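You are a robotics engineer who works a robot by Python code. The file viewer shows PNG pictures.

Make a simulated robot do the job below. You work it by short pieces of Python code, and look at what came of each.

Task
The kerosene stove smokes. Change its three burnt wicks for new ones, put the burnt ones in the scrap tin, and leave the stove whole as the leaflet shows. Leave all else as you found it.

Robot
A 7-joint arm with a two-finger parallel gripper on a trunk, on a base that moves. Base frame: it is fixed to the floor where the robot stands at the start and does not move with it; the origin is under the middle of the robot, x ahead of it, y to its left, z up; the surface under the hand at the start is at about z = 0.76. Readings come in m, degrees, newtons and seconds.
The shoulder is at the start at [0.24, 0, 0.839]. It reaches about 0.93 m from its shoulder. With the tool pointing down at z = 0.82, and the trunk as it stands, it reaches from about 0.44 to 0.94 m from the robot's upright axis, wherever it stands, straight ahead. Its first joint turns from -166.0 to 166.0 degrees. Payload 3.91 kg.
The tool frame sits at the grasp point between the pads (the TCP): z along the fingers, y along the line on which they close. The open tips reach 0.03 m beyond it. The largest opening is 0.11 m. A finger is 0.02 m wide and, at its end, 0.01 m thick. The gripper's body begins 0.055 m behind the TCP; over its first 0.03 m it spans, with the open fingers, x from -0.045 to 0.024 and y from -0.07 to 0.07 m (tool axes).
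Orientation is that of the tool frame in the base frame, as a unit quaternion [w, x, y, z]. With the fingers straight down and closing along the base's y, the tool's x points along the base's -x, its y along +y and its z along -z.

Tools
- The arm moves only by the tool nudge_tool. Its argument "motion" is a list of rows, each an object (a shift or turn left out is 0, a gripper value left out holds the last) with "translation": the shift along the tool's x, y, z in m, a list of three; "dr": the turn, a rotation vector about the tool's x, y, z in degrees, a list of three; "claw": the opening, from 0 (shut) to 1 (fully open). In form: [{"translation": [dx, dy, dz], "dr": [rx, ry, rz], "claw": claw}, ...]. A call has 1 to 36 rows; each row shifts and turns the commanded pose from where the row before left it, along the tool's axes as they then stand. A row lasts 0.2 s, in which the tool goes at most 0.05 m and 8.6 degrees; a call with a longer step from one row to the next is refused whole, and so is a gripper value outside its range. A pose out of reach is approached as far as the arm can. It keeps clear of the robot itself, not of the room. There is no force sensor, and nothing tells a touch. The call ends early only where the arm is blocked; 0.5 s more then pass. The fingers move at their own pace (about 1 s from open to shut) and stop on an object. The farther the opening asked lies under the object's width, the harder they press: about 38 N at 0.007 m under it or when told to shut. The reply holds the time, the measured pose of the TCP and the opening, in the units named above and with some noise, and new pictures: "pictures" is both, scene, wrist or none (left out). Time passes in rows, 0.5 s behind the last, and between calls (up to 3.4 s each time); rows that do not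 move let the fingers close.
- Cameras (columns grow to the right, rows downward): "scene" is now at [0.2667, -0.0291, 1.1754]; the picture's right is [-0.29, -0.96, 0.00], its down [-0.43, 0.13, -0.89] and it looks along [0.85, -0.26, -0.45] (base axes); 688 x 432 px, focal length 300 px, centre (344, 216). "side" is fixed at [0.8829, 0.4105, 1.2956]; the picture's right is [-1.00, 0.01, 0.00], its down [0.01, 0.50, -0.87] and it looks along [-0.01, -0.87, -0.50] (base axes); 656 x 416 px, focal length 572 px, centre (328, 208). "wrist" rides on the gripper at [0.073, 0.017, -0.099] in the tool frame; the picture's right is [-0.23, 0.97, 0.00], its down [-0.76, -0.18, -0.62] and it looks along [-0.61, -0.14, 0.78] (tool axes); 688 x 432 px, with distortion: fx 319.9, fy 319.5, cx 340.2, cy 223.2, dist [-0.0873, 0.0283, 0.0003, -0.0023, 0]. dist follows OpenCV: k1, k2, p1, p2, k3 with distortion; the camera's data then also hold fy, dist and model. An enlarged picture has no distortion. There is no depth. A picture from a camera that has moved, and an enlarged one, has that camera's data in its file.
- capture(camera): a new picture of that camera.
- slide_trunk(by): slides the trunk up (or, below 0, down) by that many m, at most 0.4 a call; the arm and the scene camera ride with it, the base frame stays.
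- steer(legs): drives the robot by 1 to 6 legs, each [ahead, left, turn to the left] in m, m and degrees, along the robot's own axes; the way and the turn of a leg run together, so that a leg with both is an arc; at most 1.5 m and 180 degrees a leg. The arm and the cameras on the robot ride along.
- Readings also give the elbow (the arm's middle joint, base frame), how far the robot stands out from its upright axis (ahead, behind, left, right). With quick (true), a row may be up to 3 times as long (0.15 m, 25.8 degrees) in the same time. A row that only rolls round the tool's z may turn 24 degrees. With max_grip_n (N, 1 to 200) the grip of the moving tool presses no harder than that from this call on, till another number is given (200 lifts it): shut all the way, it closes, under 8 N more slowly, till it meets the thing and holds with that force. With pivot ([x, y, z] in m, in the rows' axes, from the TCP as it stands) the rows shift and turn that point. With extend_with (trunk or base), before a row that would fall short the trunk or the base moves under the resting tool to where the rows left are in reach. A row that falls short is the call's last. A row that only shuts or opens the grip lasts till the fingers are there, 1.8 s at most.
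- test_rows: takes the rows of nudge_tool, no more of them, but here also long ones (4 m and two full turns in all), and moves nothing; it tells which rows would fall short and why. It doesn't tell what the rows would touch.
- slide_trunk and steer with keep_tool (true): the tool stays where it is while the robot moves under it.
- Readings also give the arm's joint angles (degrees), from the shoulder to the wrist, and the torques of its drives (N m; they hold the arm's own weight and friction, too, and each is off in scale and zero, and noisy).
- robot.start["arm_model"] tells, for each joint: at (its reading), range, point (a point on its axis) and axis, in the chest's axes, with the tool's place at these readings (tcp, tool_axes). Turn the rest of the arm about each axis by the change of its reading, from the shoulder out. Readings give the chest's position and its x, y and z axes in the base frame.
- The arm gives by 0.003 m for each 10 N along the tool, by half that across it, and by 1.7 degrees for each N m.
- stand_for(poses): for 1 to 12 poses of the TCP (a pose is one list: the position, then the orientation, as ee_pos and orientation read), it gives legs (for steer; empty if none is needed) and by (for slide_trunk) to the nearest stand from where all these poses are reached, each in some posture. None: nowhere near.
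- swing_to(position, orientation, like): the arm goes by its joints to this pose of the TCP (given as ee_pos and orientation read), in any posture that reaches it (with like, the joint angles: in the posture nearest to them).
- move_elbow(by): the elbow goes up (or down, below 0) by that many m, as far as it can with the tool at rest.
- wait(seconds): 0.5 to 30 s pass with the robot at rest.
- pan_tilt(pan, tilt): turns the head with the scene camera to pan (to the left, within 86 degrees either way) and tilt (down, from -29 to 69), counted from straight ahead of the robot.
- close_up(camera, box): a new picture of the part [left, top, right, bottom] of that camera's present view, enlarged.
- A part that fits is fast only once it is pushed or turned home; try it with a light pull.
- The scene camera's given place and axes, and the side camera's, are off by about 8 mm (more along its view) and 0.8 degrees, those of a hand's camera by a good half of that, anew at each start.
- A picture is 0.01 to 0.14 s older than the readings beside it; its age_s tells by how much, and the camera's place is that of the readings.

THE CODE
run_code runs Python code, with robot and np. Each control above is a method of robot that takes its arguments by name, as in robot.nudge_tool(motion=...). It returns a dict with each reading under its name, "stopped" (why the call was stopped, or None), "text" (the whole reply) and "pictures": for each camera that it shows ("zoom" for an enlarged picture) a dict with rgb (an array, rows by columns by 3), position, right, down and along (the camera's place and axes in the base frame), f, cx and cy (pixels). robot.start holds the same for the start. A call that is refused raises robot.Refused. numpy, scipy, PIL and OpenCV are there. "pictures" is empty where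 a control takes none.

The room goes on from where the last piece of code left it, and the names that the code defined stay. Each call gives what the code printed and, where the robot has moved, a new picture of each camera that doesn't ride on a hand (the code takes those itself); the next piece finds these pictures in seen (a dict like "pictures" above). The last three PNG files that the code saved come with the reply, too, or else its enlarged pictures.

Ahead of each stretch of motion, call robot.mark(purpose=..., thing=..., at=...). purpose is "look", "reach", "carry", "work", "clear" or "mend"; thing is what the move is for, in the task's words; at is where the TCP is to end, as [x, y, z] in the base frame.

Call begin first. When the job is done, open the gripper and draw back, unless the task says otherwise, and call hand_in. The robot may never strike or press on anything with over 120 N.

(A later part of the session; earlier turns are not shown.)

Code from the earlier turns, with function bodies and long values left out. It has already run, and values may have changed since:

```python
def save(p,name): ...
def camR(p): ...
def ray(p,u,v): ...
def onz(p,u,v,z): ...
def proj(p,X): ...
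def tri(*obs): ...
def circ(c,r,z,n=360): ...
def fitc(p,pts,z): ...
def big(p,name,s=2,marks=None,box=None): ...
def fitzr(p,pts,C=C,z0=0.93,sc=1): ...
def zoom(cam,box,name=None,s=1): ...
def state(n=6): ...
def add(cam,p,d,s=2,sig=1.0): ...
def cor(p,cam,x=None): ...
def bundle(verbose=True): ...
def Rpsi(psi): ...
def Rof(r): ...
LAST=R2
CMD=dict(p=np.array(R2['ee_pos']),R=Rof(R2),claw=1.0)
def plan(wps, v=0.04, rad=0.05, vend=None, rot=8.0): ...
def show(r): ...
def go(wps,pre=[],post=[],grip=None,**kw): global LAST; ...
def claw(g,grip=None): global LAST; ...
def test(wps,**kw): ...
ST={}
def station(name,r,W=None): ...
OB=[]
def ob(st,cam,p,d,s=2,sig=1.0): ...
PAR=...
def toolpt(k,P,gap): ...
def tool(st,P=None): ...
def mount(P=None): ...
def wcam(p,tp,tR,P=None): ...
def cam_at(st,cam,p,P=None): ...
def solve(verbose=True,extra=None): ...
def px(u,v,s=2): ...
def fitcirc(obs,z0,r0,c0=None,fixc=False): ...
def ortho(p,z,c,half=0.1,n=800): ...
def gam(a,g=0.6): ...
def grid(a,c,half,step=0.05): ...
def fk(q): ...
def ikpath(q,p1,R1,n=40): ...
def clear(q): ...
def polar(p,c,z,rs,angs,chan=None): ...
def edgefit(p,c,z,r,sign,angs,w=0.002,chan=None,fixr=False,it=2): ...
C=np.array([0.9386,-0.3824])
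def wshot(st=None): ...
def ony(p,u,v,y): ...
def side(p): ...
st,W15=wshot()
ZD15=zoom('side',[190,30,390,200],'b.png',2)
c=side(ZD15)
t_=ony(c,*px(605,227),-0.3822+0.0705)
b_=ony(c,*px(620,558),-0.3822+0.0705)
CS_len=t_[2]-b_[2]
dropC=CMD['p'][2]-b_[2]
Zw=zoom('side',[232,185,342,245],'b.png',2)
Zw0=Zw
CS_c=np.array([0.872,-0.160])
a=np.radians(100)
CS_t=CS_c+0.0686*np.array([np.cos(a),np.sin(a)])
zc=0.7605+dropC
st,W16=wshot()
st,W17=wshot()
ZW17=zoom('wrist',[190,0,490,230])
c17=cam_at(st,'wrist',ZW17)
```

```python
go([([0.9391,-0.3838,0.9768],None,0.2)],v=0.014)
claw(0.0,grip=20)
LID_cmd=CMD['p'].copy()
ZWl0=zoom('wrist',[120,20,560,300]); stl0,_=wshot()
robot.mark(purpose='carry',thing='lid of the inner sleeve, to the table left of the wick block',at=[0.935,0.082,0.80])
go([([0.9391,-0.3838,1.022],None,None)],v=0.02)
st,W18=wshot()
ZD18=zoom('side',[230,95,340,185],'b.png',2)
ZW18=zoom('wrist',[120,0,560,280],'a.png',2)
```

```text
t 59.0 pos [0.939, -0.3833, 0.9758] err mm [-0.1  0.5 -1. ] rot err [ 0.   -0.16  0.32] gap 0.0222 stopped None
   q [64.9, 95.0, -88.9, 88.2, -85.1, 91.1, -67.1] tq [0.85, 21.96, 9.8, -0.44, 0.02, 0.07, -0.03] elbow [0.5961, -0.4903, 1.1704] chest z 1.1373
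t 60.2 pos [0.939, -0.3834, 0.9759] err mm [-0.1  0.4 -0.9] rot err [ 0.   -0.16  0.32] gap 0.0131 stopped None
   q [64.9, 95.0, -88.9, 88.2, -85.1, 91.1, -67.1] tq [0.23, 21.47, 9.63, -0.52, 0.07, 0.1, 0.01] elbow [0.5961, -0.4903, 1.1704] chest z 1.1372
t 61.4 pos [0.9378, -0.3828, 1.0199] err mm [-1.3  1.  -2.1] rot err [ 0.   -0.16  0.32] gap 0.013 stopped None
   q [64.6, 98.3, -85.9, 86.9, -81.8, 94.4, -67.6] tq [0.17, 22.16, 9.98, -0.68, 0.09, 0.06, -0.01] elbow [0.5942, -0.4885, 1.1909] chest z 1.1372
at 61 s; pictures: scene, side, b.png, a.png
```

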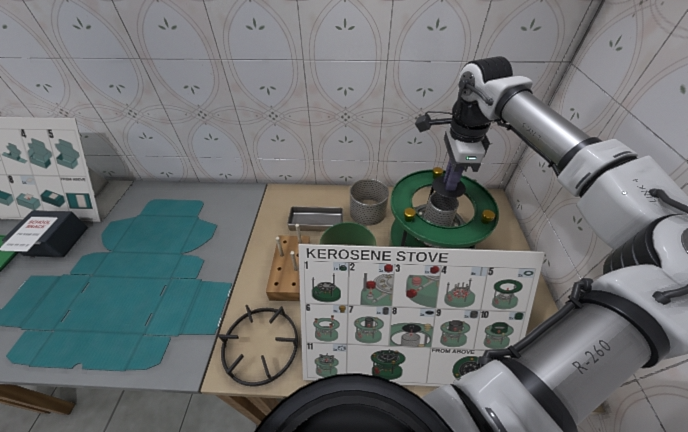

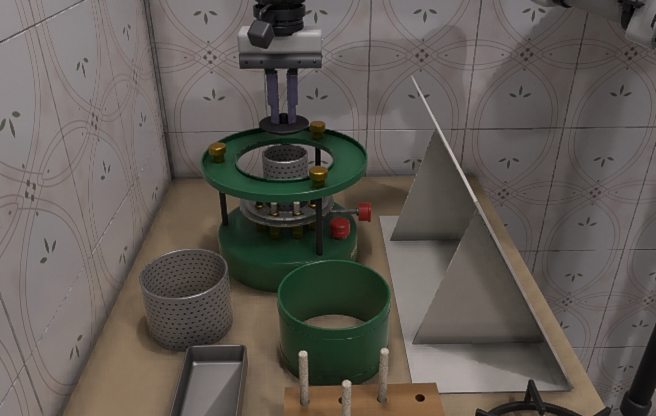

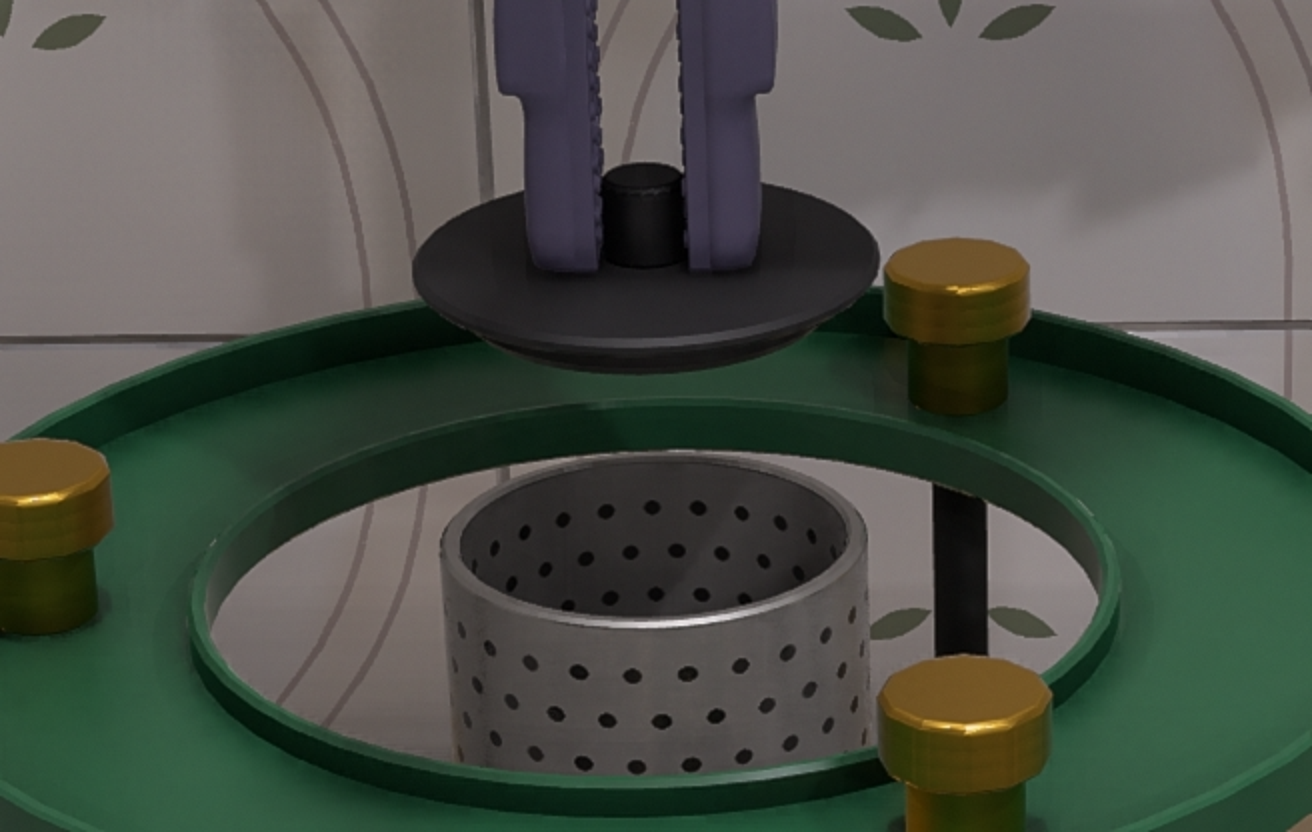

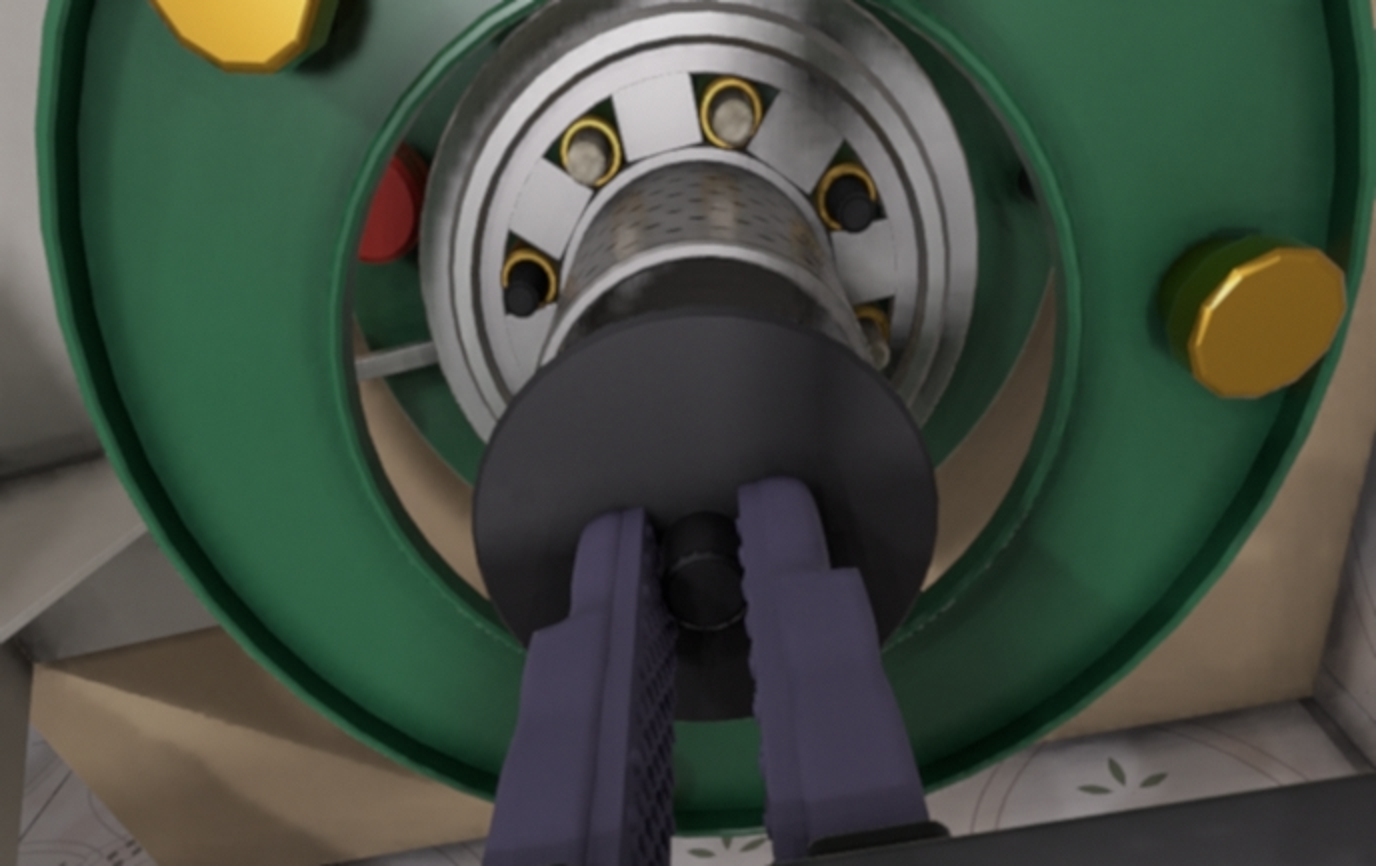

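```python
c=side(ZD18); t_=ony(c,*px(648,348),-0.3826+0.0365); b_=ony(c,*px(648,374),-0.3826+0.029); s_=ony(c,*px(655,627),-0.3826+0.034); print(t_,b_,s_)
dropL=CMD['p'][2]-b_[2]; print(dropL)
r=robot.move_elbow(by=0.09); show(r)
LID_xy=np.array([0.94,0.083]); zl=0.7605+dropL
go([([0.94,0.083,1.01],None,None),([0.94,0.083,zl+0.03],None,None)],v=[0.048,0.04],rad=0.06)
print(clear(LAST['joint angles']))
st,W19=wshot(); big(W19,'a.png',2)
```

```text
[ 0.9359 -0.3461  0.988 ] [ 0.9366 -0.3536  0.9807] [ 0.937  -0.3486  0.9401]
0.04133287382449846
t 62.5 pos [0.9379, -0.3829, 1.0194] err mm [-1.2  0.9 -2.6] rot err [ 0.   -0.16  0.32] gap 0.013 stopped None
   q [63.2, 114.3, -103.7, 87.0, -64.4, 78.6, -72.2] tq [0.82, 20.47, 9.16, -4.08, -0.04, 0.14, 0.05] elbow [0.5901, -0.4658, 1.277] chest z 1.1403
t 66.1 pos [0.938, 0.0839, 0.8311] err mm [-2.   0.9 -0.7] rot err [ 0.08 -0.24  0.32] gap 0.013 stopped None
   q [10.7, 93.2, -109.5, 79.4, -83.1, 71.3, -23.4] tq [0.99, 23.92, 9.31, -1.0, 0.04, 0.13, 0.0] elbow [0.7715, -0.2189, 1.1503] chest z 1.1398
(np.float64(0.118), array([ 0.7707, -0.2156,  1.1473]))
at 66 s; pictures: scene, side, a.png
```

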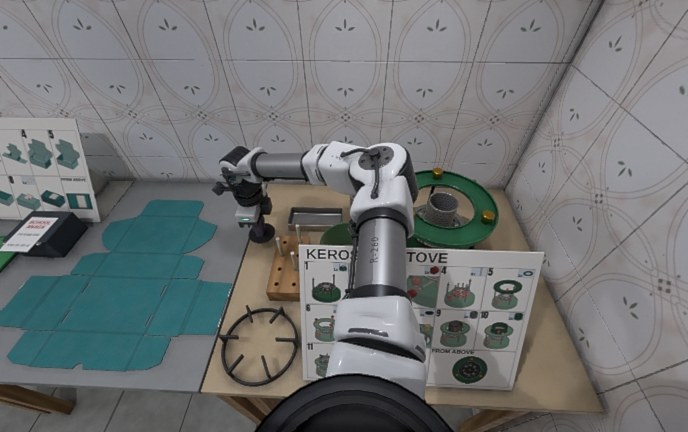

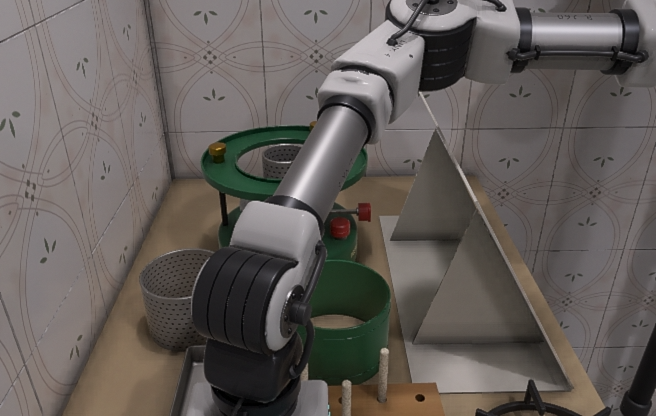

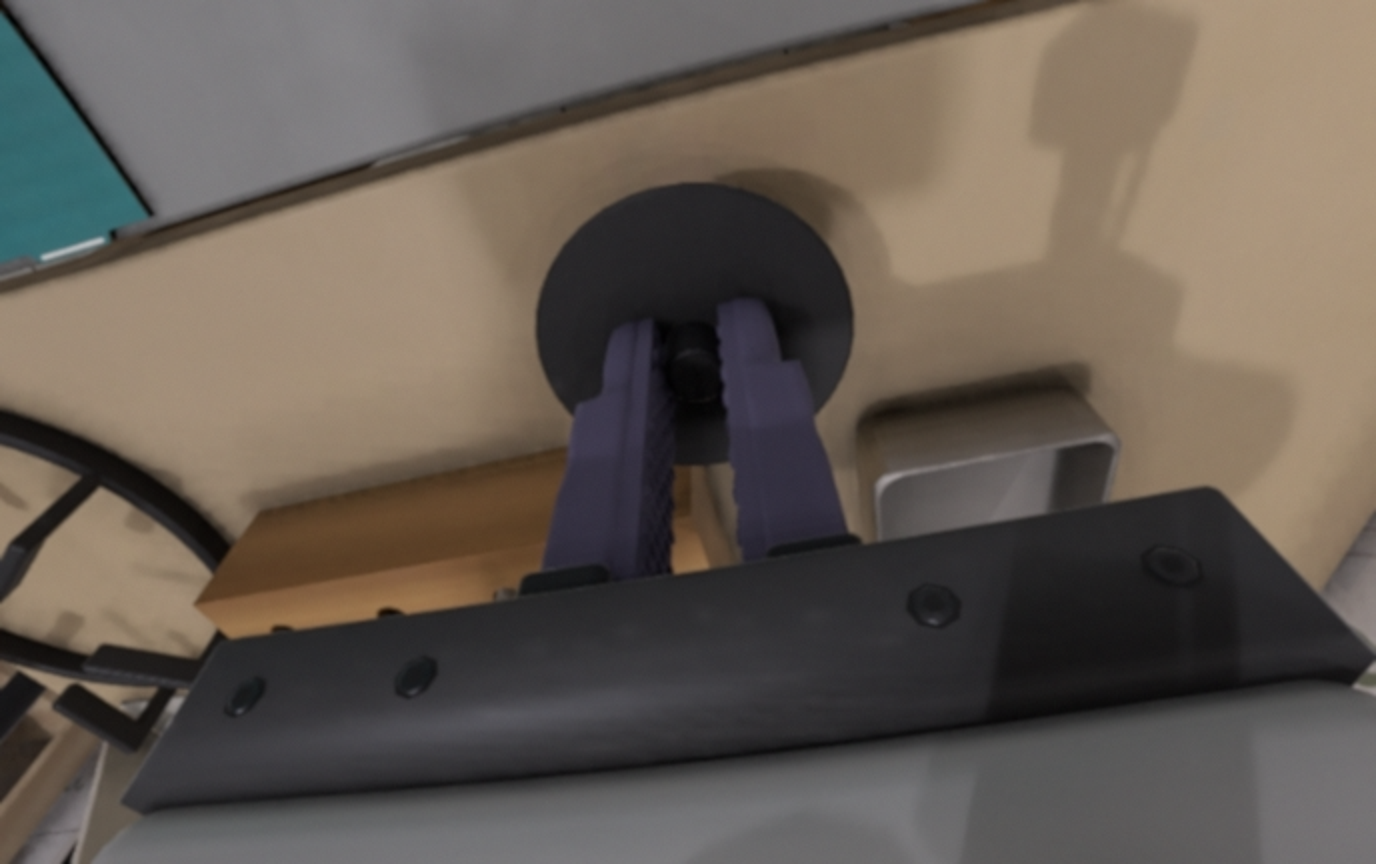

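```python
go([([0.94,0.083,zl-0.0005],None,None)],v=0.016)
LID_down=CMD['p'].copy()
robot.mark(purpose='clear',thing='lid of the inner sleeve',at=[0.94,0.083,0.85])
claw(0.26)
stLd,WLd=wshot()
robot.mark(purpose='reach',thing='inner perforated sleeve',at=[0.9386,-0.3826,0.945])
go([([0.94,0.083,0.86],None,None),([0.94,0.06,0.97],None,0.5),([0.939,-0.20,1.01],None,0.79),([0.939,-0.3835,1.015],None,None),([0.939,-0.3835,0.985],None,None)],v=[0.03,0.045,0.048,0.045,0.02],rad=[0.02,0.08,0.08,0.025])
st,W20=wshot()
ZW20=zoom('wrist',[170,0,510,250]); c20=cam_at(st,'wrist',ZW20); st20=st
print('inner sleeve outer',edgefit(c20,C,0.9402,0.0338,-1,np.arange(-180,180,3)))
print('inner sleeve inner',edgefit(c20,C,0.9402,0.031,1,np.arange(-180,180,3)))
big(c20,'a.png',2,marks=[(circ(C,0.034,0.9402,60),'yellow')])
ZD20=zoom('side',[230,105,340,185],'b.png',2)
```

```text
t 67.1 pos [0.9384, 0.0834, 0.802] err mm [-1.6  0.4  0.7] rot err [ 0.   -0.16  0.32] gap 0.013 stopped None
   q [9.8, 90.6, -111.2, 77.7, -84.8, 69.3, -23.6] tq [0.92, 23.33, 8.45, -1.05, -0.12, 0.0, 0.0] elbow [0.7711, -0.2122, 1.1282] chest z 1.1398
t 67.6 pos [0.9384, 0.0833, 0.8019] err mm [-1.6  0.3  0.6] rot err [ 0.08 -0.24  0.32] gap 0.0288 stopped None
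   q [9.8, 90.6, -111.2, 77.7, -84.8, 69.3, -23.6] tq [0.31, 24.04, 8.59, -1.06, 0.04, 0.1, 0.03] elbow [0.7711, -0.2122, 1.1282] chest z 1.1398
t 71.2 pos [0.9377, -0.3835, 0.9868] err mm [-1.3  0.   1.8] rot err [0.16 0.16 0.32] gap 0.0874 stopped None
   q [64.4, 104.5, -97.5, 87.9, -74.8, 83.3, -68.9] tq [0.22, 20.89, 8.52, -3.31, -0.08, -0.03, -0.02] elbow [0.593, -0.4866, 1.2236] chest z 1.1377
inner sleeve outer (array([ 0.9392, -0.3842]), 0.03415, np.float64(0.24), 120)
inner sleeve inner (array([ 0.9391, -0.3837]), 0.03181, np.float64(0.08), 120)
at 71 s; pictures: scene, side, a.png, b.png
```

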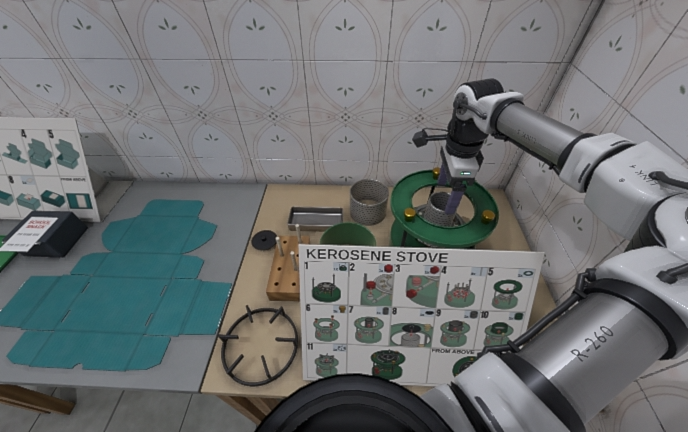

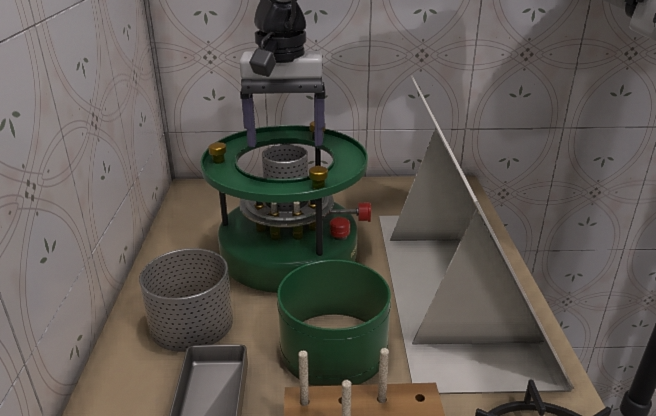

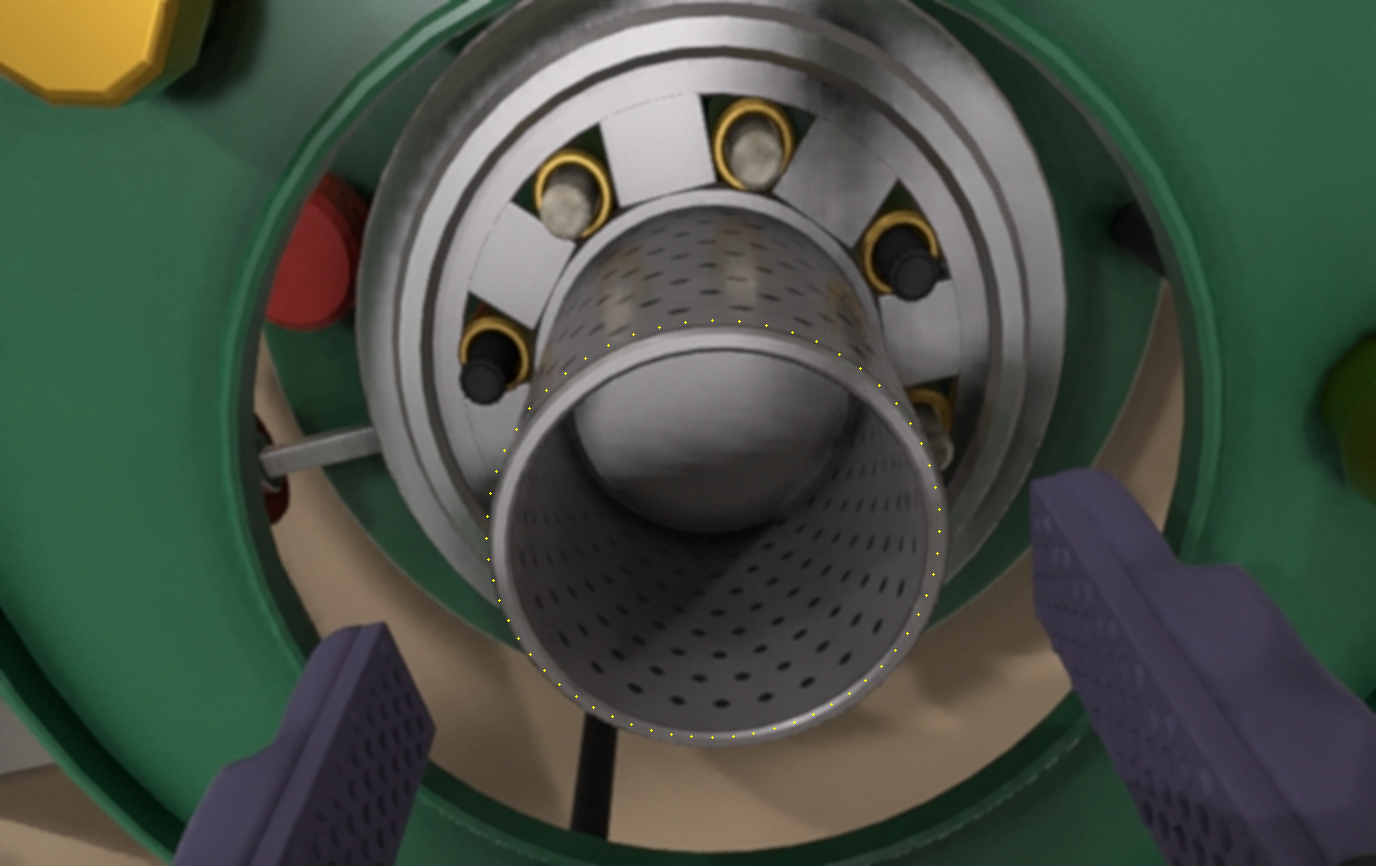

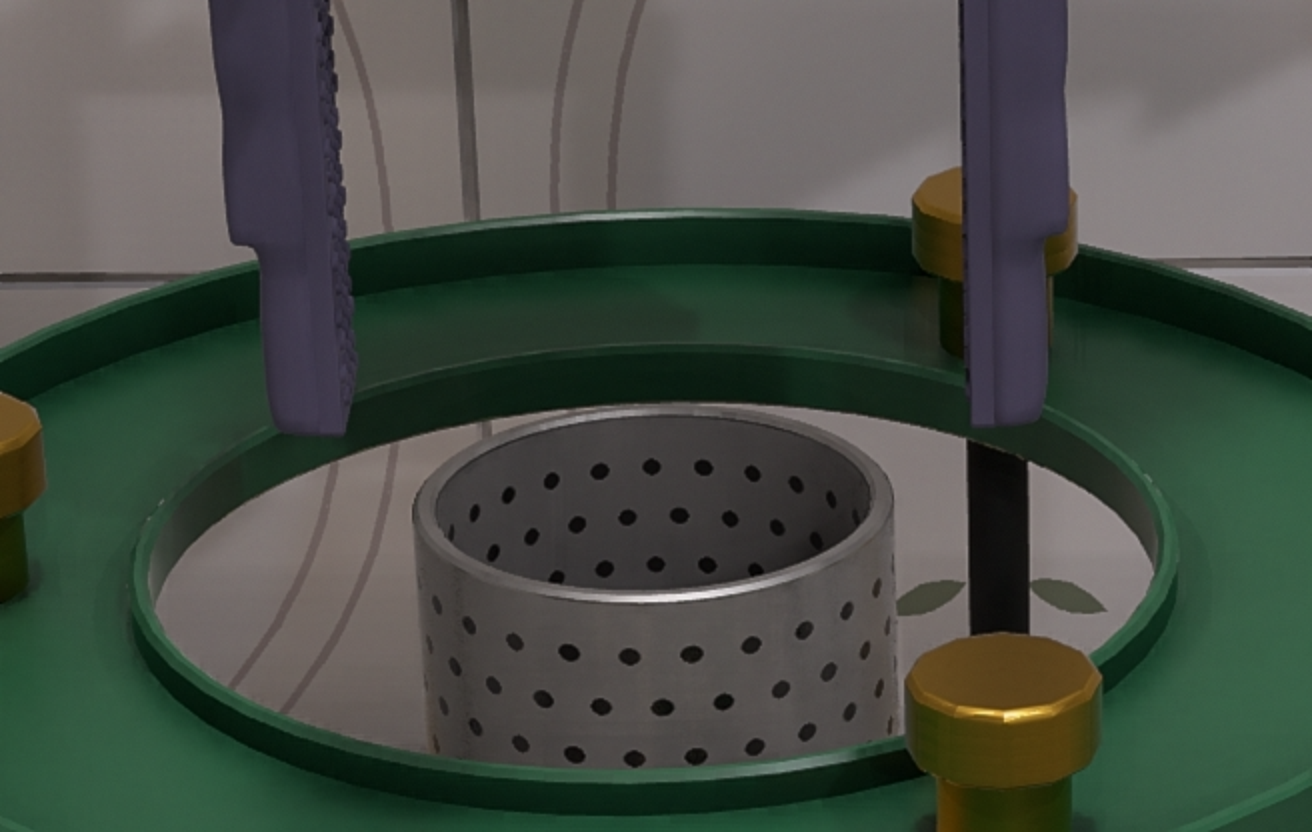

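```python
go([([0.9400,-0.3838,0.943],None,0.72)],v=0.018)
stI0,_=wshot(); ZWi_pre=zoom('wrist',[120,0,560,280])
claw(0.0,grip=25)
IS_cmd=CMD['p'].copy()
ZWi0=zoom('wrist',[120,0,560,280])
robot.mark(purpose='carry',thing='inner perforated sleeve, to the table left of the wick block',at=[0.84,0.083,0.845])
go([([0.9398,-0.3836,0.96],None,None),([0.9395,-0.383,1.062],None,None)],v=[0.012,0.035],rad=0.005)
st,W21=wshot(); stIS=st
ZW21=zoom('wrist',[200,0,480,200],'a.png',2)
ZD21=zoom('side',[200,60,380,250],'b.png',2)
ZS21=zoom('scene',[400,180,490,250],'c.png',2)
```

```text
t 72.5 pos [0.94, -0.3847, 0.9421] err mm [ 0.  -0.9 -0.9] rot err [0.16 0.16 0.32] gap 0.0794 stopped None
   q [63.7, 101.3, -100.6, 88.1, -78.0, 80.0, -68.3] tq [-0.1, 21.88, 9.18, -2.28, -0.04, -0.01, -0.01] elbow [0.5994, -0.4854, 1.2032] chest z 1.1377
t 73.4 pos [0.9403, -0.3847, 0.942] err mm [ 0.3 -0.9 -1. ] rot err [0.16 0.16 0.32] gap 0.0686 stopped None
   q [63.7, 101.3, -100.6, 88.1, -78.0, 80.0, -68.2] tq [-0.01, 21.44, 9.48, -1.9, 0.05, 0.06, -0.04] elbow [0.5994, -0.4854, 1.2032] chest z 1.1377
t 75.1 pos [0.9398, -0.3812, 1.0601] err mm [ 0.3  1.8 -1.9] rot err [0.16 0.16 0.32] gap 0.0686 stopped None
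   q [64.1, 109.5, -92.5, 84.7, -70.1, 89.4, -70.5] tq [1.02, 21.64, 9.62, -3.06, 0.09, 0.11, 0.04] elbow [0.5911, -0.4715, 1.2556] chest z 1.1377
at 75 s; pictures: scene, side, a.png, b.png, c.png
```

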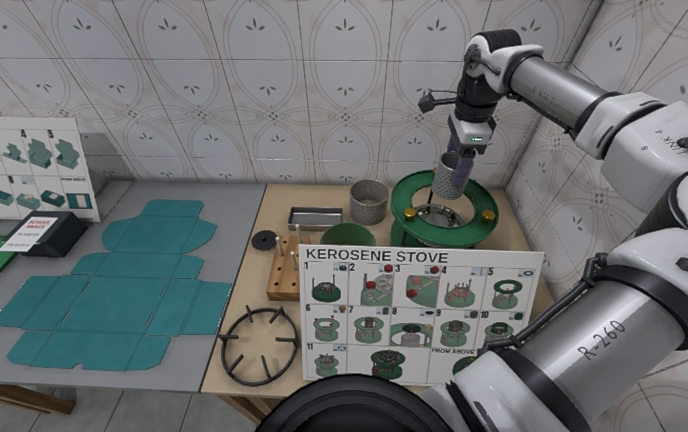

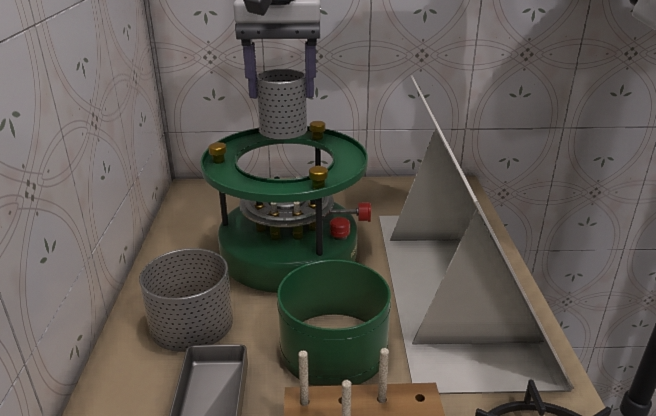

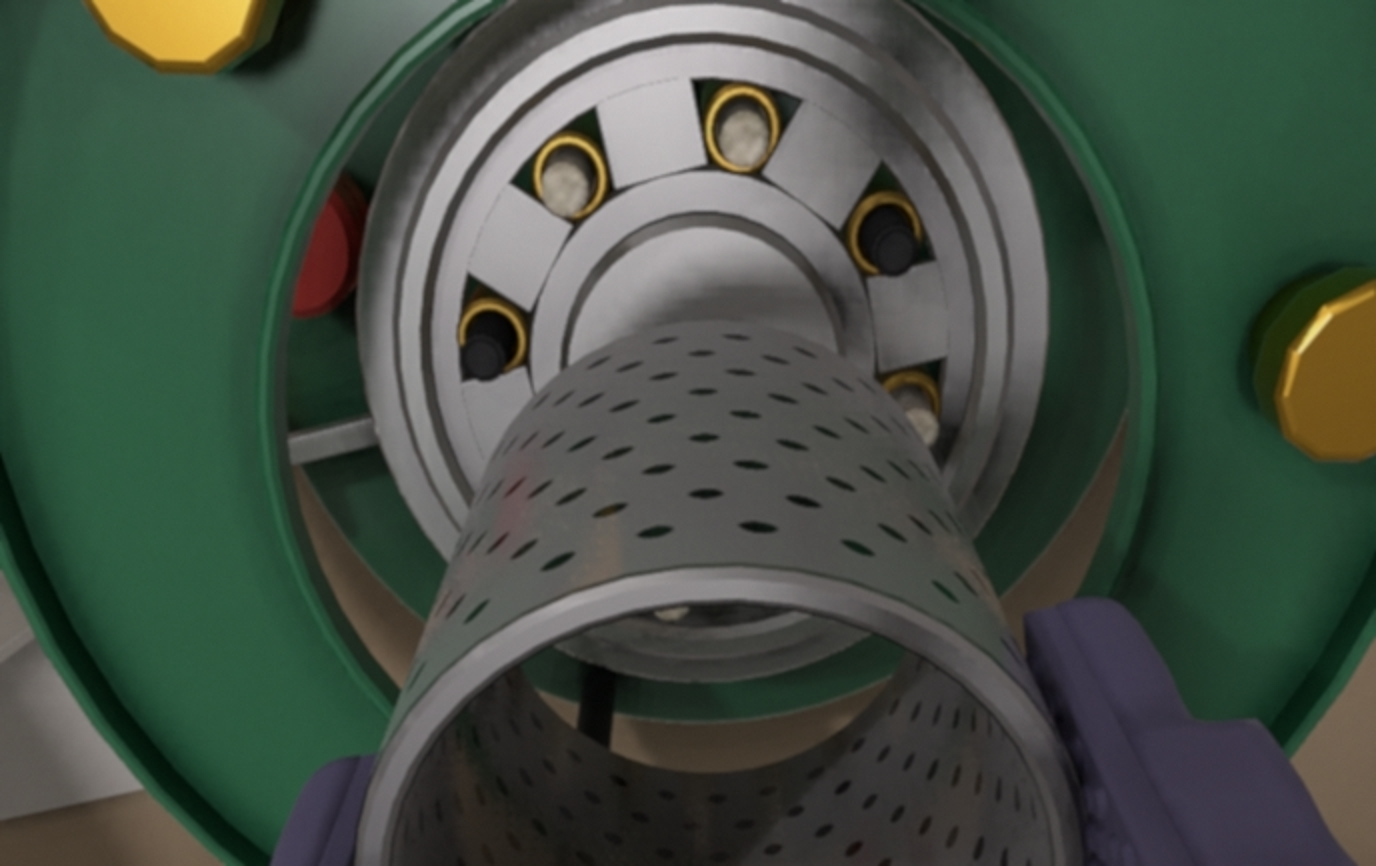

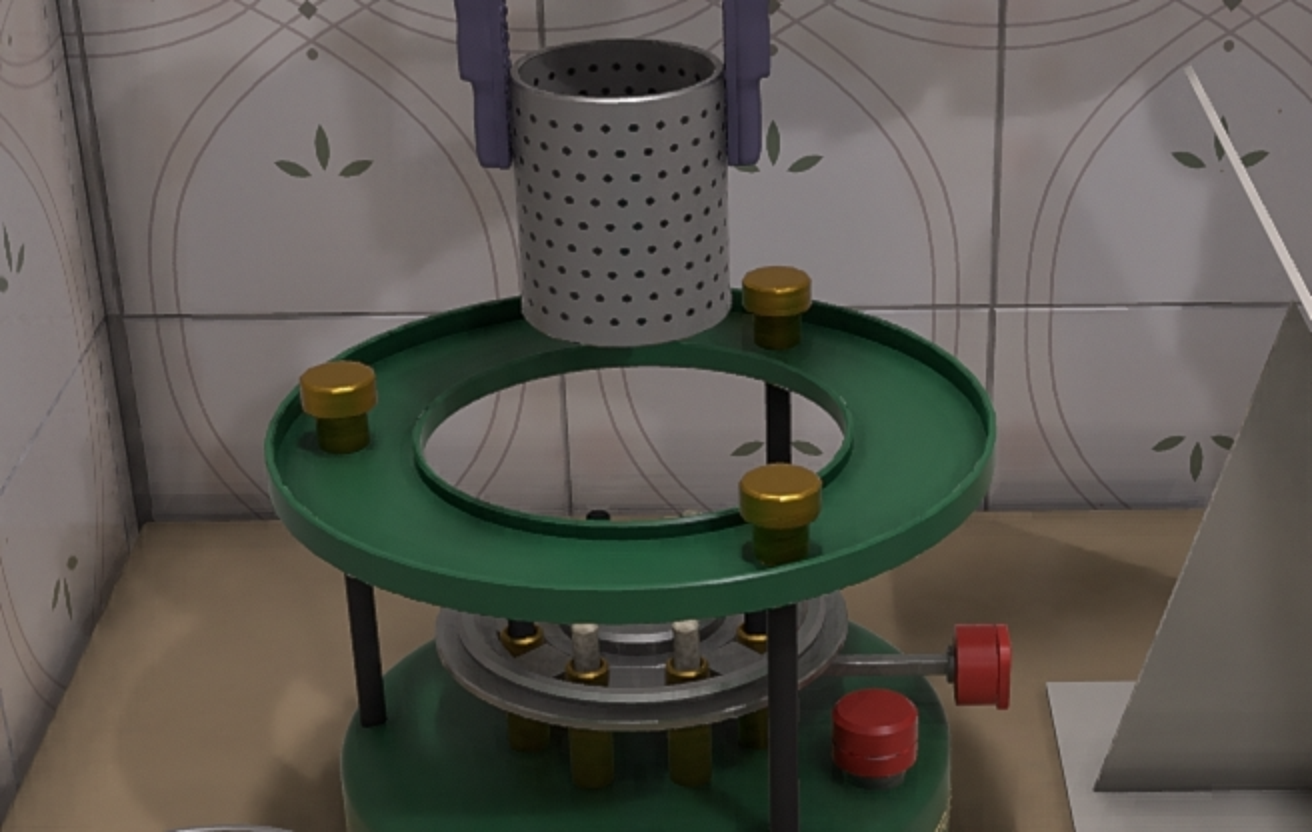

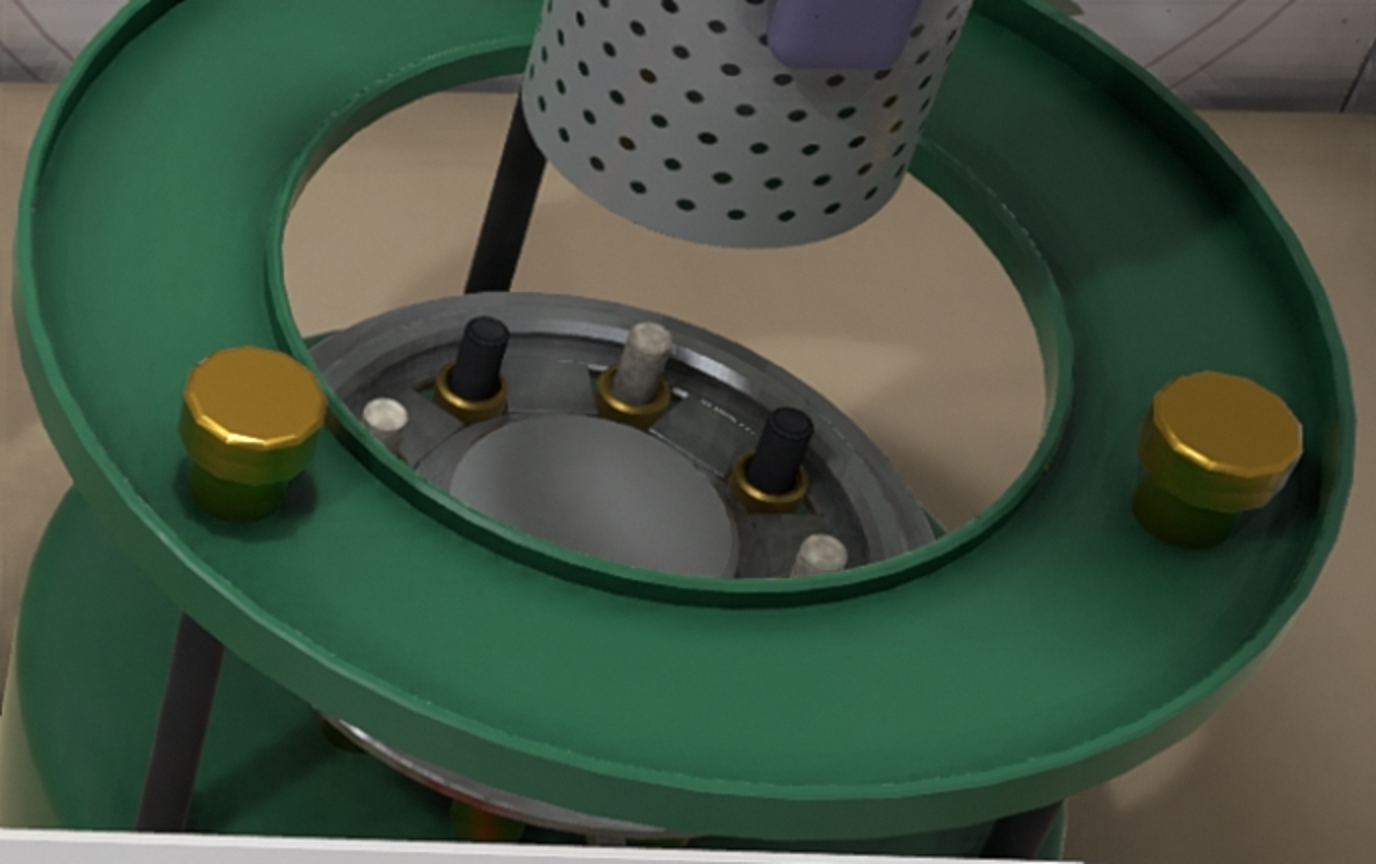

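```python
c=side(ZD21); t_=ony(c,*px(618,100),-0.3826+0.0343); b_=ony(c,*px(628,346),-0.3826+0.0343); print(t_,b_)
IS_len=t_[2]-b_[2]; dropI=IS_cmd[2]-0.0005-(0.9402-IS_len); print(IS_len,dropI)
IS_xy=np.array([0.852,0.083]); zi=0.7605+dropI
go([([0.90,-0.15,1.05],None,None),([*IS_xy,1.02],None,None),([*IS_xy,zi+0.025],None,None)],v=[0.048,0.048,0.04],rad=[0.1,0.03])
print(clear(LAST['joint angles']))
st,W22=wshot(); big(W22,'a.png',2)
```

```text
[ 0.9367 -0.3483  1.059 ] [ 0.9373 -0.3483  0.9775]
0.08146552392547612 0.08376552392547609
t 78.6 pos [0.8502, 0.083, 0.8665] err mm [-1.8  0.  -2.8] rot err [0.16 0.16 0.32] gap 0.0686 stopped None
   q [16.6, 96.8, -105.6, 99.8, -85.6, 73.4, -8.8] tq [0.16, 20.91, 9.9, -0.47, 0.02, 0.17, 0.04] elbow [0.7638, -0.2533, 1.1721] chest z 1.1379
(np.float64(0.118), array([ 0.7642, -0.2513,  1.1722]))
at 79 s; pictures: scene, side, a.png
```

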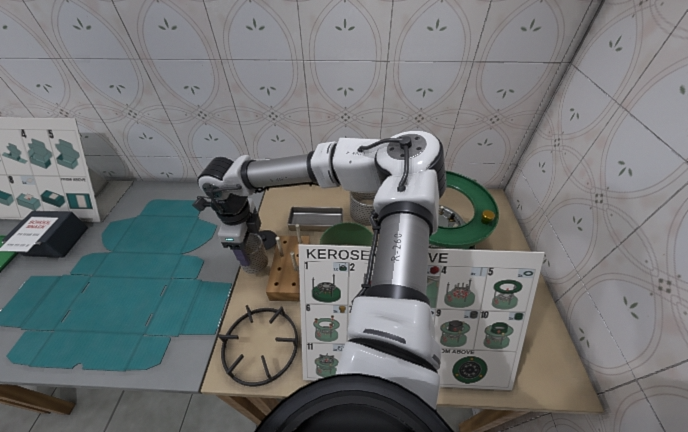

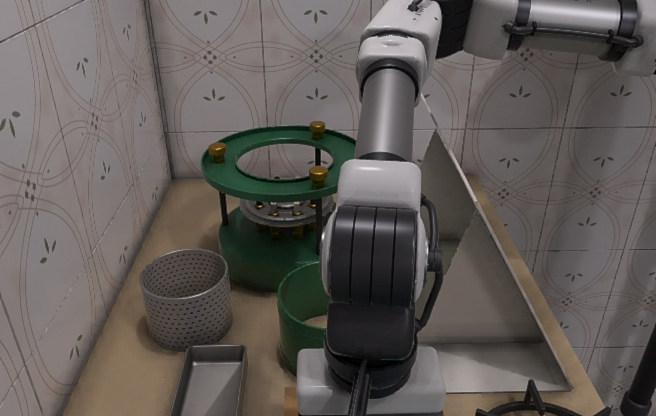

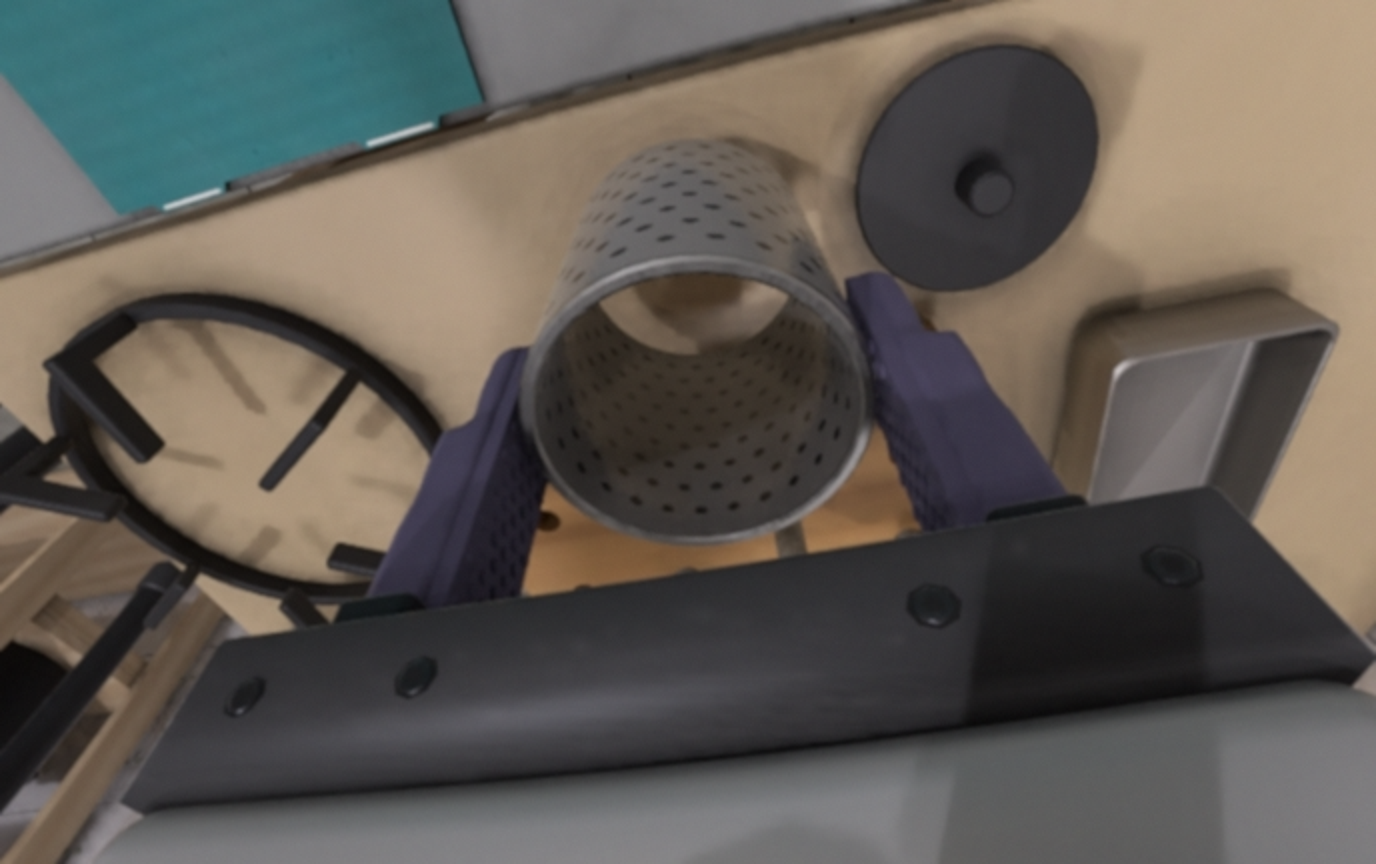

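```python
go([([*IS_xy,zi],None,None)],v=0.014)
IS_down=CMD['p'].copy()
robot.mark(purpose='clear',thing='inner perforated sleeve',at=[0.852,0.083,0.90])
claw(0.78)
stId,WId=wshot()
# tubes T<deg> (ring centres), wick tops U<deg>
ob(stIS,'wrist',ZW21,dict(T67=(742,128),T112=(570,175),T22=(884,234),T157=(492,336),U67=(743,139),U112=(566,189),U22=(893,254),U157=(484,359)),sig=0.8)
ob(st20,'wrist',ZW20,dict(T67=(753,144),T112=(573,193),T22=(900,253),T157=(494,355),U67=(757,160),U112=(567,212),U22=(914,277),U157=(485,382),N120=(95,0)),sig=0.8); OB.pop()
ob(stIS,'scene',ZS21,dict(N120=(256,393),N240=(1227,421),U22=(487,330),U337=(650,337),U292=(790,421),U67=(385,411),U247=(822,548),T22=(472,387),T337=(634,391),T292=(770,479)),sig=1.5)
ob(0,'side',Zw0,dict(T67=(504,380),T112=(777,376),T22=(326,293),U67=(498,280),U112=(773,272)),sig=1.5)
ob(stIS,'side',ZD21,dict(U292=(598,514)),sig=1.5)
def ringc(P):
    res=[]
    for k in P:
        if isinstance(k,str) and k[0]=='T':
            a=np.radians(int(k[1:])+0.5+P['ring'][4]*100); res+=list((P[k]-[P['ring'][0]+P['ring'][3]*np.cos(a),P['ring'][1]+P['ring'][3]*np.sin(a),P['ring'][2]])/0.0001)
        if k in('U337','U247'): res.append((P[k][2]-P['U67'][2])/0.0005)
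    return res
PAR['ring']=np.array([0.9386,-0.3824,0.866,0.045,0.0])
c=cam_at(stIS,'scene',ZS21)
for k,uv,z in [('U337',(650,337),0.88),('U247',(822,548),0.88),('T337',(634,391),0.866),('T292',(770,479),0.866)]: PAR[k]=onz(c,*px(*uv),z)
for s_ in list(ST):
    if s_ not in {o[0] for o in OB}: pass
_ST=ST; ST={k:v for k,v in _ST.items() if k in {o[0] for o in OB}}
for k in [k for k in PAR if isinstance(k,tuple) and k[1] not in ST]: del PAR[k]
solve(extra=ringc); ST=_ST
```

```text
t 79.4 pos [0.8486, 0.0847, 0.843] err mm [-3.4  1.7 -1.3] rot err [0.16 0.16 0.32] gap 0.0686 stopped None
   q [16.0, 94.9, -107.6, 98.9, -87.6, 71.7, -8.7] tq [0.8, 21.12, 9.96, -0.34, -0.1, 0.0, 0.03] elbow [0.7657, -0.2501, 1.1596] chest z 1.1378
t 80.2 pos [0.8487, 0.0848, 0.8431] err mm [-3.3  1.8 -1.2] rot err [0.16 0.16 0.32] gap 0.0856 stopped None
   q [16.0, 94.9, -107.6, 98.9, -87.6, 71.7, -8.7] tq [0.54, 20.44, 9.38, -0.64, 0.04, 0.05, 0.03] elbow [0.7657, -0.2501, 1.1596] chest z 1.1378
wrist [-0.2 -3.8  1.  -3.2 -0.9  2. ] [0.4 0.2 0.6]
scene [  1.1  -1.6  -2.9   6.6 -10.    4.2] [1.1 1.2 1.2]
side [-2.  -0.4  5.9  1.4  0.   7.2] [1.4 2.  1.4]
scr [ 23.9 -63.7  25.   45.6] [0.4 0.6 0.1]
fin [10.   0.8 30. ] [0.2 0.1 0.5]
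N0 [1038.2 -381.4  954.4] [0.5 0.6 0.7]
N120 [ 888.5 -296.3  954.4] [0.3 0.4 0.7]
N240 [ 889.6 -469.   954.4] [0.5 0.6 0.7]
K [ 938.5 -382.   956.9] [0.4 0.5 0.8]
wA [821.9 -32.  874.3] [0.4 0.4 0.7]
wB [862.9  11.  874.5] [0.5 0.5 0.7]
wC [905.9 -29.9 874.5] [0.5 0.5 0.8]
('T', 0) [ 0.  0. -0. -0.  0. -0.] [0.5 0.5 0.5]
('T', 1) [ 0.1  0.3 -0.   0.1 -1.   0. ] [0.5 0.5 0.5]
('T', 2) [-0.1  0.1 -0.1  0.8  0.6 -0.2] [0.5 0.4 0.5]
('T', 3) [ 0.3  0.   0.1 -0.   1.1  0.5] [0.3 0.4 0.4]
('T', 4) [ 0.1 -0.1  0.2  0.1 -0.8 -0.8] [0.4 0.4 0.4]
('T', 5) [-0.1 -0.1 -0.  -0.3  0.  -0.3] [0.4 0.4 0.4]
('T', 6) [-0.3 -0.1 -0.1  0.1  0.4  0. ] [0.4 0.4 0.4]
tc [560.2 126.8 766.2] [2.4 0.7 4. ]
bf [757.1  29.6 761.1] [0.5 0.5 1. ]
h1 [779.1   8.8 804.5] [0.4 0.5 0.8]
h2 [821.1   9.9 804.5] [0.4 0.5 0.8]
h4 [905.   12.1 804.7] [0.5 0.5 0.8]
h7 [864.3 -31.1 804.7] [0.5 0.5 0.8]
('T', 8) [ 0.  -0.4  0.1 -0.2 -0.5 -0.4] [0.4 0.5 0.4]
ring [ 939.1 -382.8  862.2   45.     3.3] [0.4 0.5 0.8]
U337 [ 981.8 -399.9  877.3] [1.3 0.9 1. ]
U247 [ 924.  -424.6  877.3] [1.1 0.9 1. ]
T337 [ 980.7 -399.8  862.2] [0.4 0.6 0.8]
T292 [ 956.6 -424.3  862.2] [0.4 0.6 0.8]
('T', 15) [-0.  -0.  -0.   0.2  0.1 -0. ] [0.4 0.4 0.4]
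('T', 21) [-0.1  0.5 -0.3  0.5  0.1 -0.1] [0.3 0.4 0.5]
('T', 23) [ 0.  -0.2  0.2 -0.3  0.1  0.2] [0.4 0.4 0.5]
T67 [ 956.1 -341.2  862.2] [0.4 0.5 0.8]
T112 [ 921.7 -341.4  862.2] [0.4 0.5 0.8]
T22 [ 980.6 -365.4  862.2] [0.4 0.5 0.8]
T157 [ 897.5 -365.9  862.2] [0.4 0.5 0.8]
U67 [ 956.  -341.3  877.3] [0.4 0.5 0.9]
U112 [ 921.8 -341.8  877.3] [0.4 0.5 0.9]
U22 [ 980.3 -365.7  879.5] [0.5 0.6 1.4]
U157 [ 897.6 -366.6  877.5] [1.3 1.4 5.6]
U292 [ 956.6 -423.8  879.5] [1.1 1.  1.4]
rms 0.45 [(23, 'scene', 'U67', [-0.1, 2.1])]
at 80 s; pictures: scene, side
```

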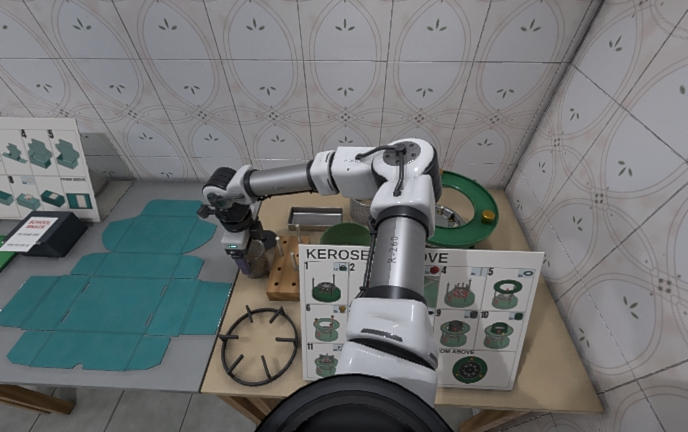

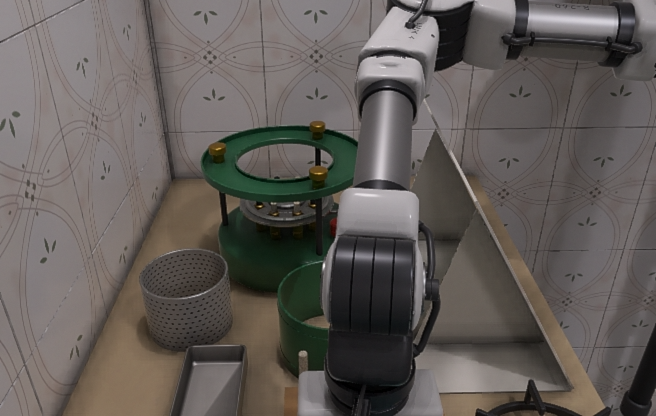

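```python
RC=PAR['ring'][:2].copy(); ZT=PAR['ring'][2]
def tube(deg): 
    a=np.radians(deg+0.33); return np.array([RC[0]+0.045*np.cos(a),RC[1]+0.045*np.sin(a)])
T=tube(292.5); print(T)
robot.mark(purpose='reach',thing='first burnt wick',at=[T[0],T[1],0.897])
go([([*IS_xy,0.90],None,None),([0.865,0.04,0.985],None,0.4),([0.92,-0.22,1.02],-93,0.19),([*T,1.02],-95,None),([*T,0.965],None,None)],v=[0.03,0.045,0.048,0.045,0.025],rad=[0.01,0.08,0.08,0.035])
st,W23=wshot(); st23=st
ZW23=zoom('wrist',[190,0,490,230]); c=cam_at(st,'wrist',ZW23)
mk=[(circ(tube(22.5+45*k),0.0068,ZT,24),'red') for k in range(8)]+[(circ(RC,0.0745,0.9345,90),'yellow')]
big(c,'a.png',2,marks=mk)
print(clear(LAST['joint angles']))
```

```text
[ 0.9566 -0.4243]
t 84.1 pos [0.9561, -0.4236, 0.9653] err mm [-0.5  0.7  0.3] rot err [-0.08  0.08  0.22] gap 0.0204 stopped None
   q [63.3, 99.4, -96.5, 80.0, -79.7, 85.4, -69.6] tq [0.59, 22.18, 9.09, -1.3, 0.02, -0.03, 0.06] elbow [0.6023, -0.4872, 1.1927] chest z 1.1379
(np.float64(0.157), array([ 0.6028, -0.4841,  1.1938]))
at 84 s; pictures: scene, side, a.png
```

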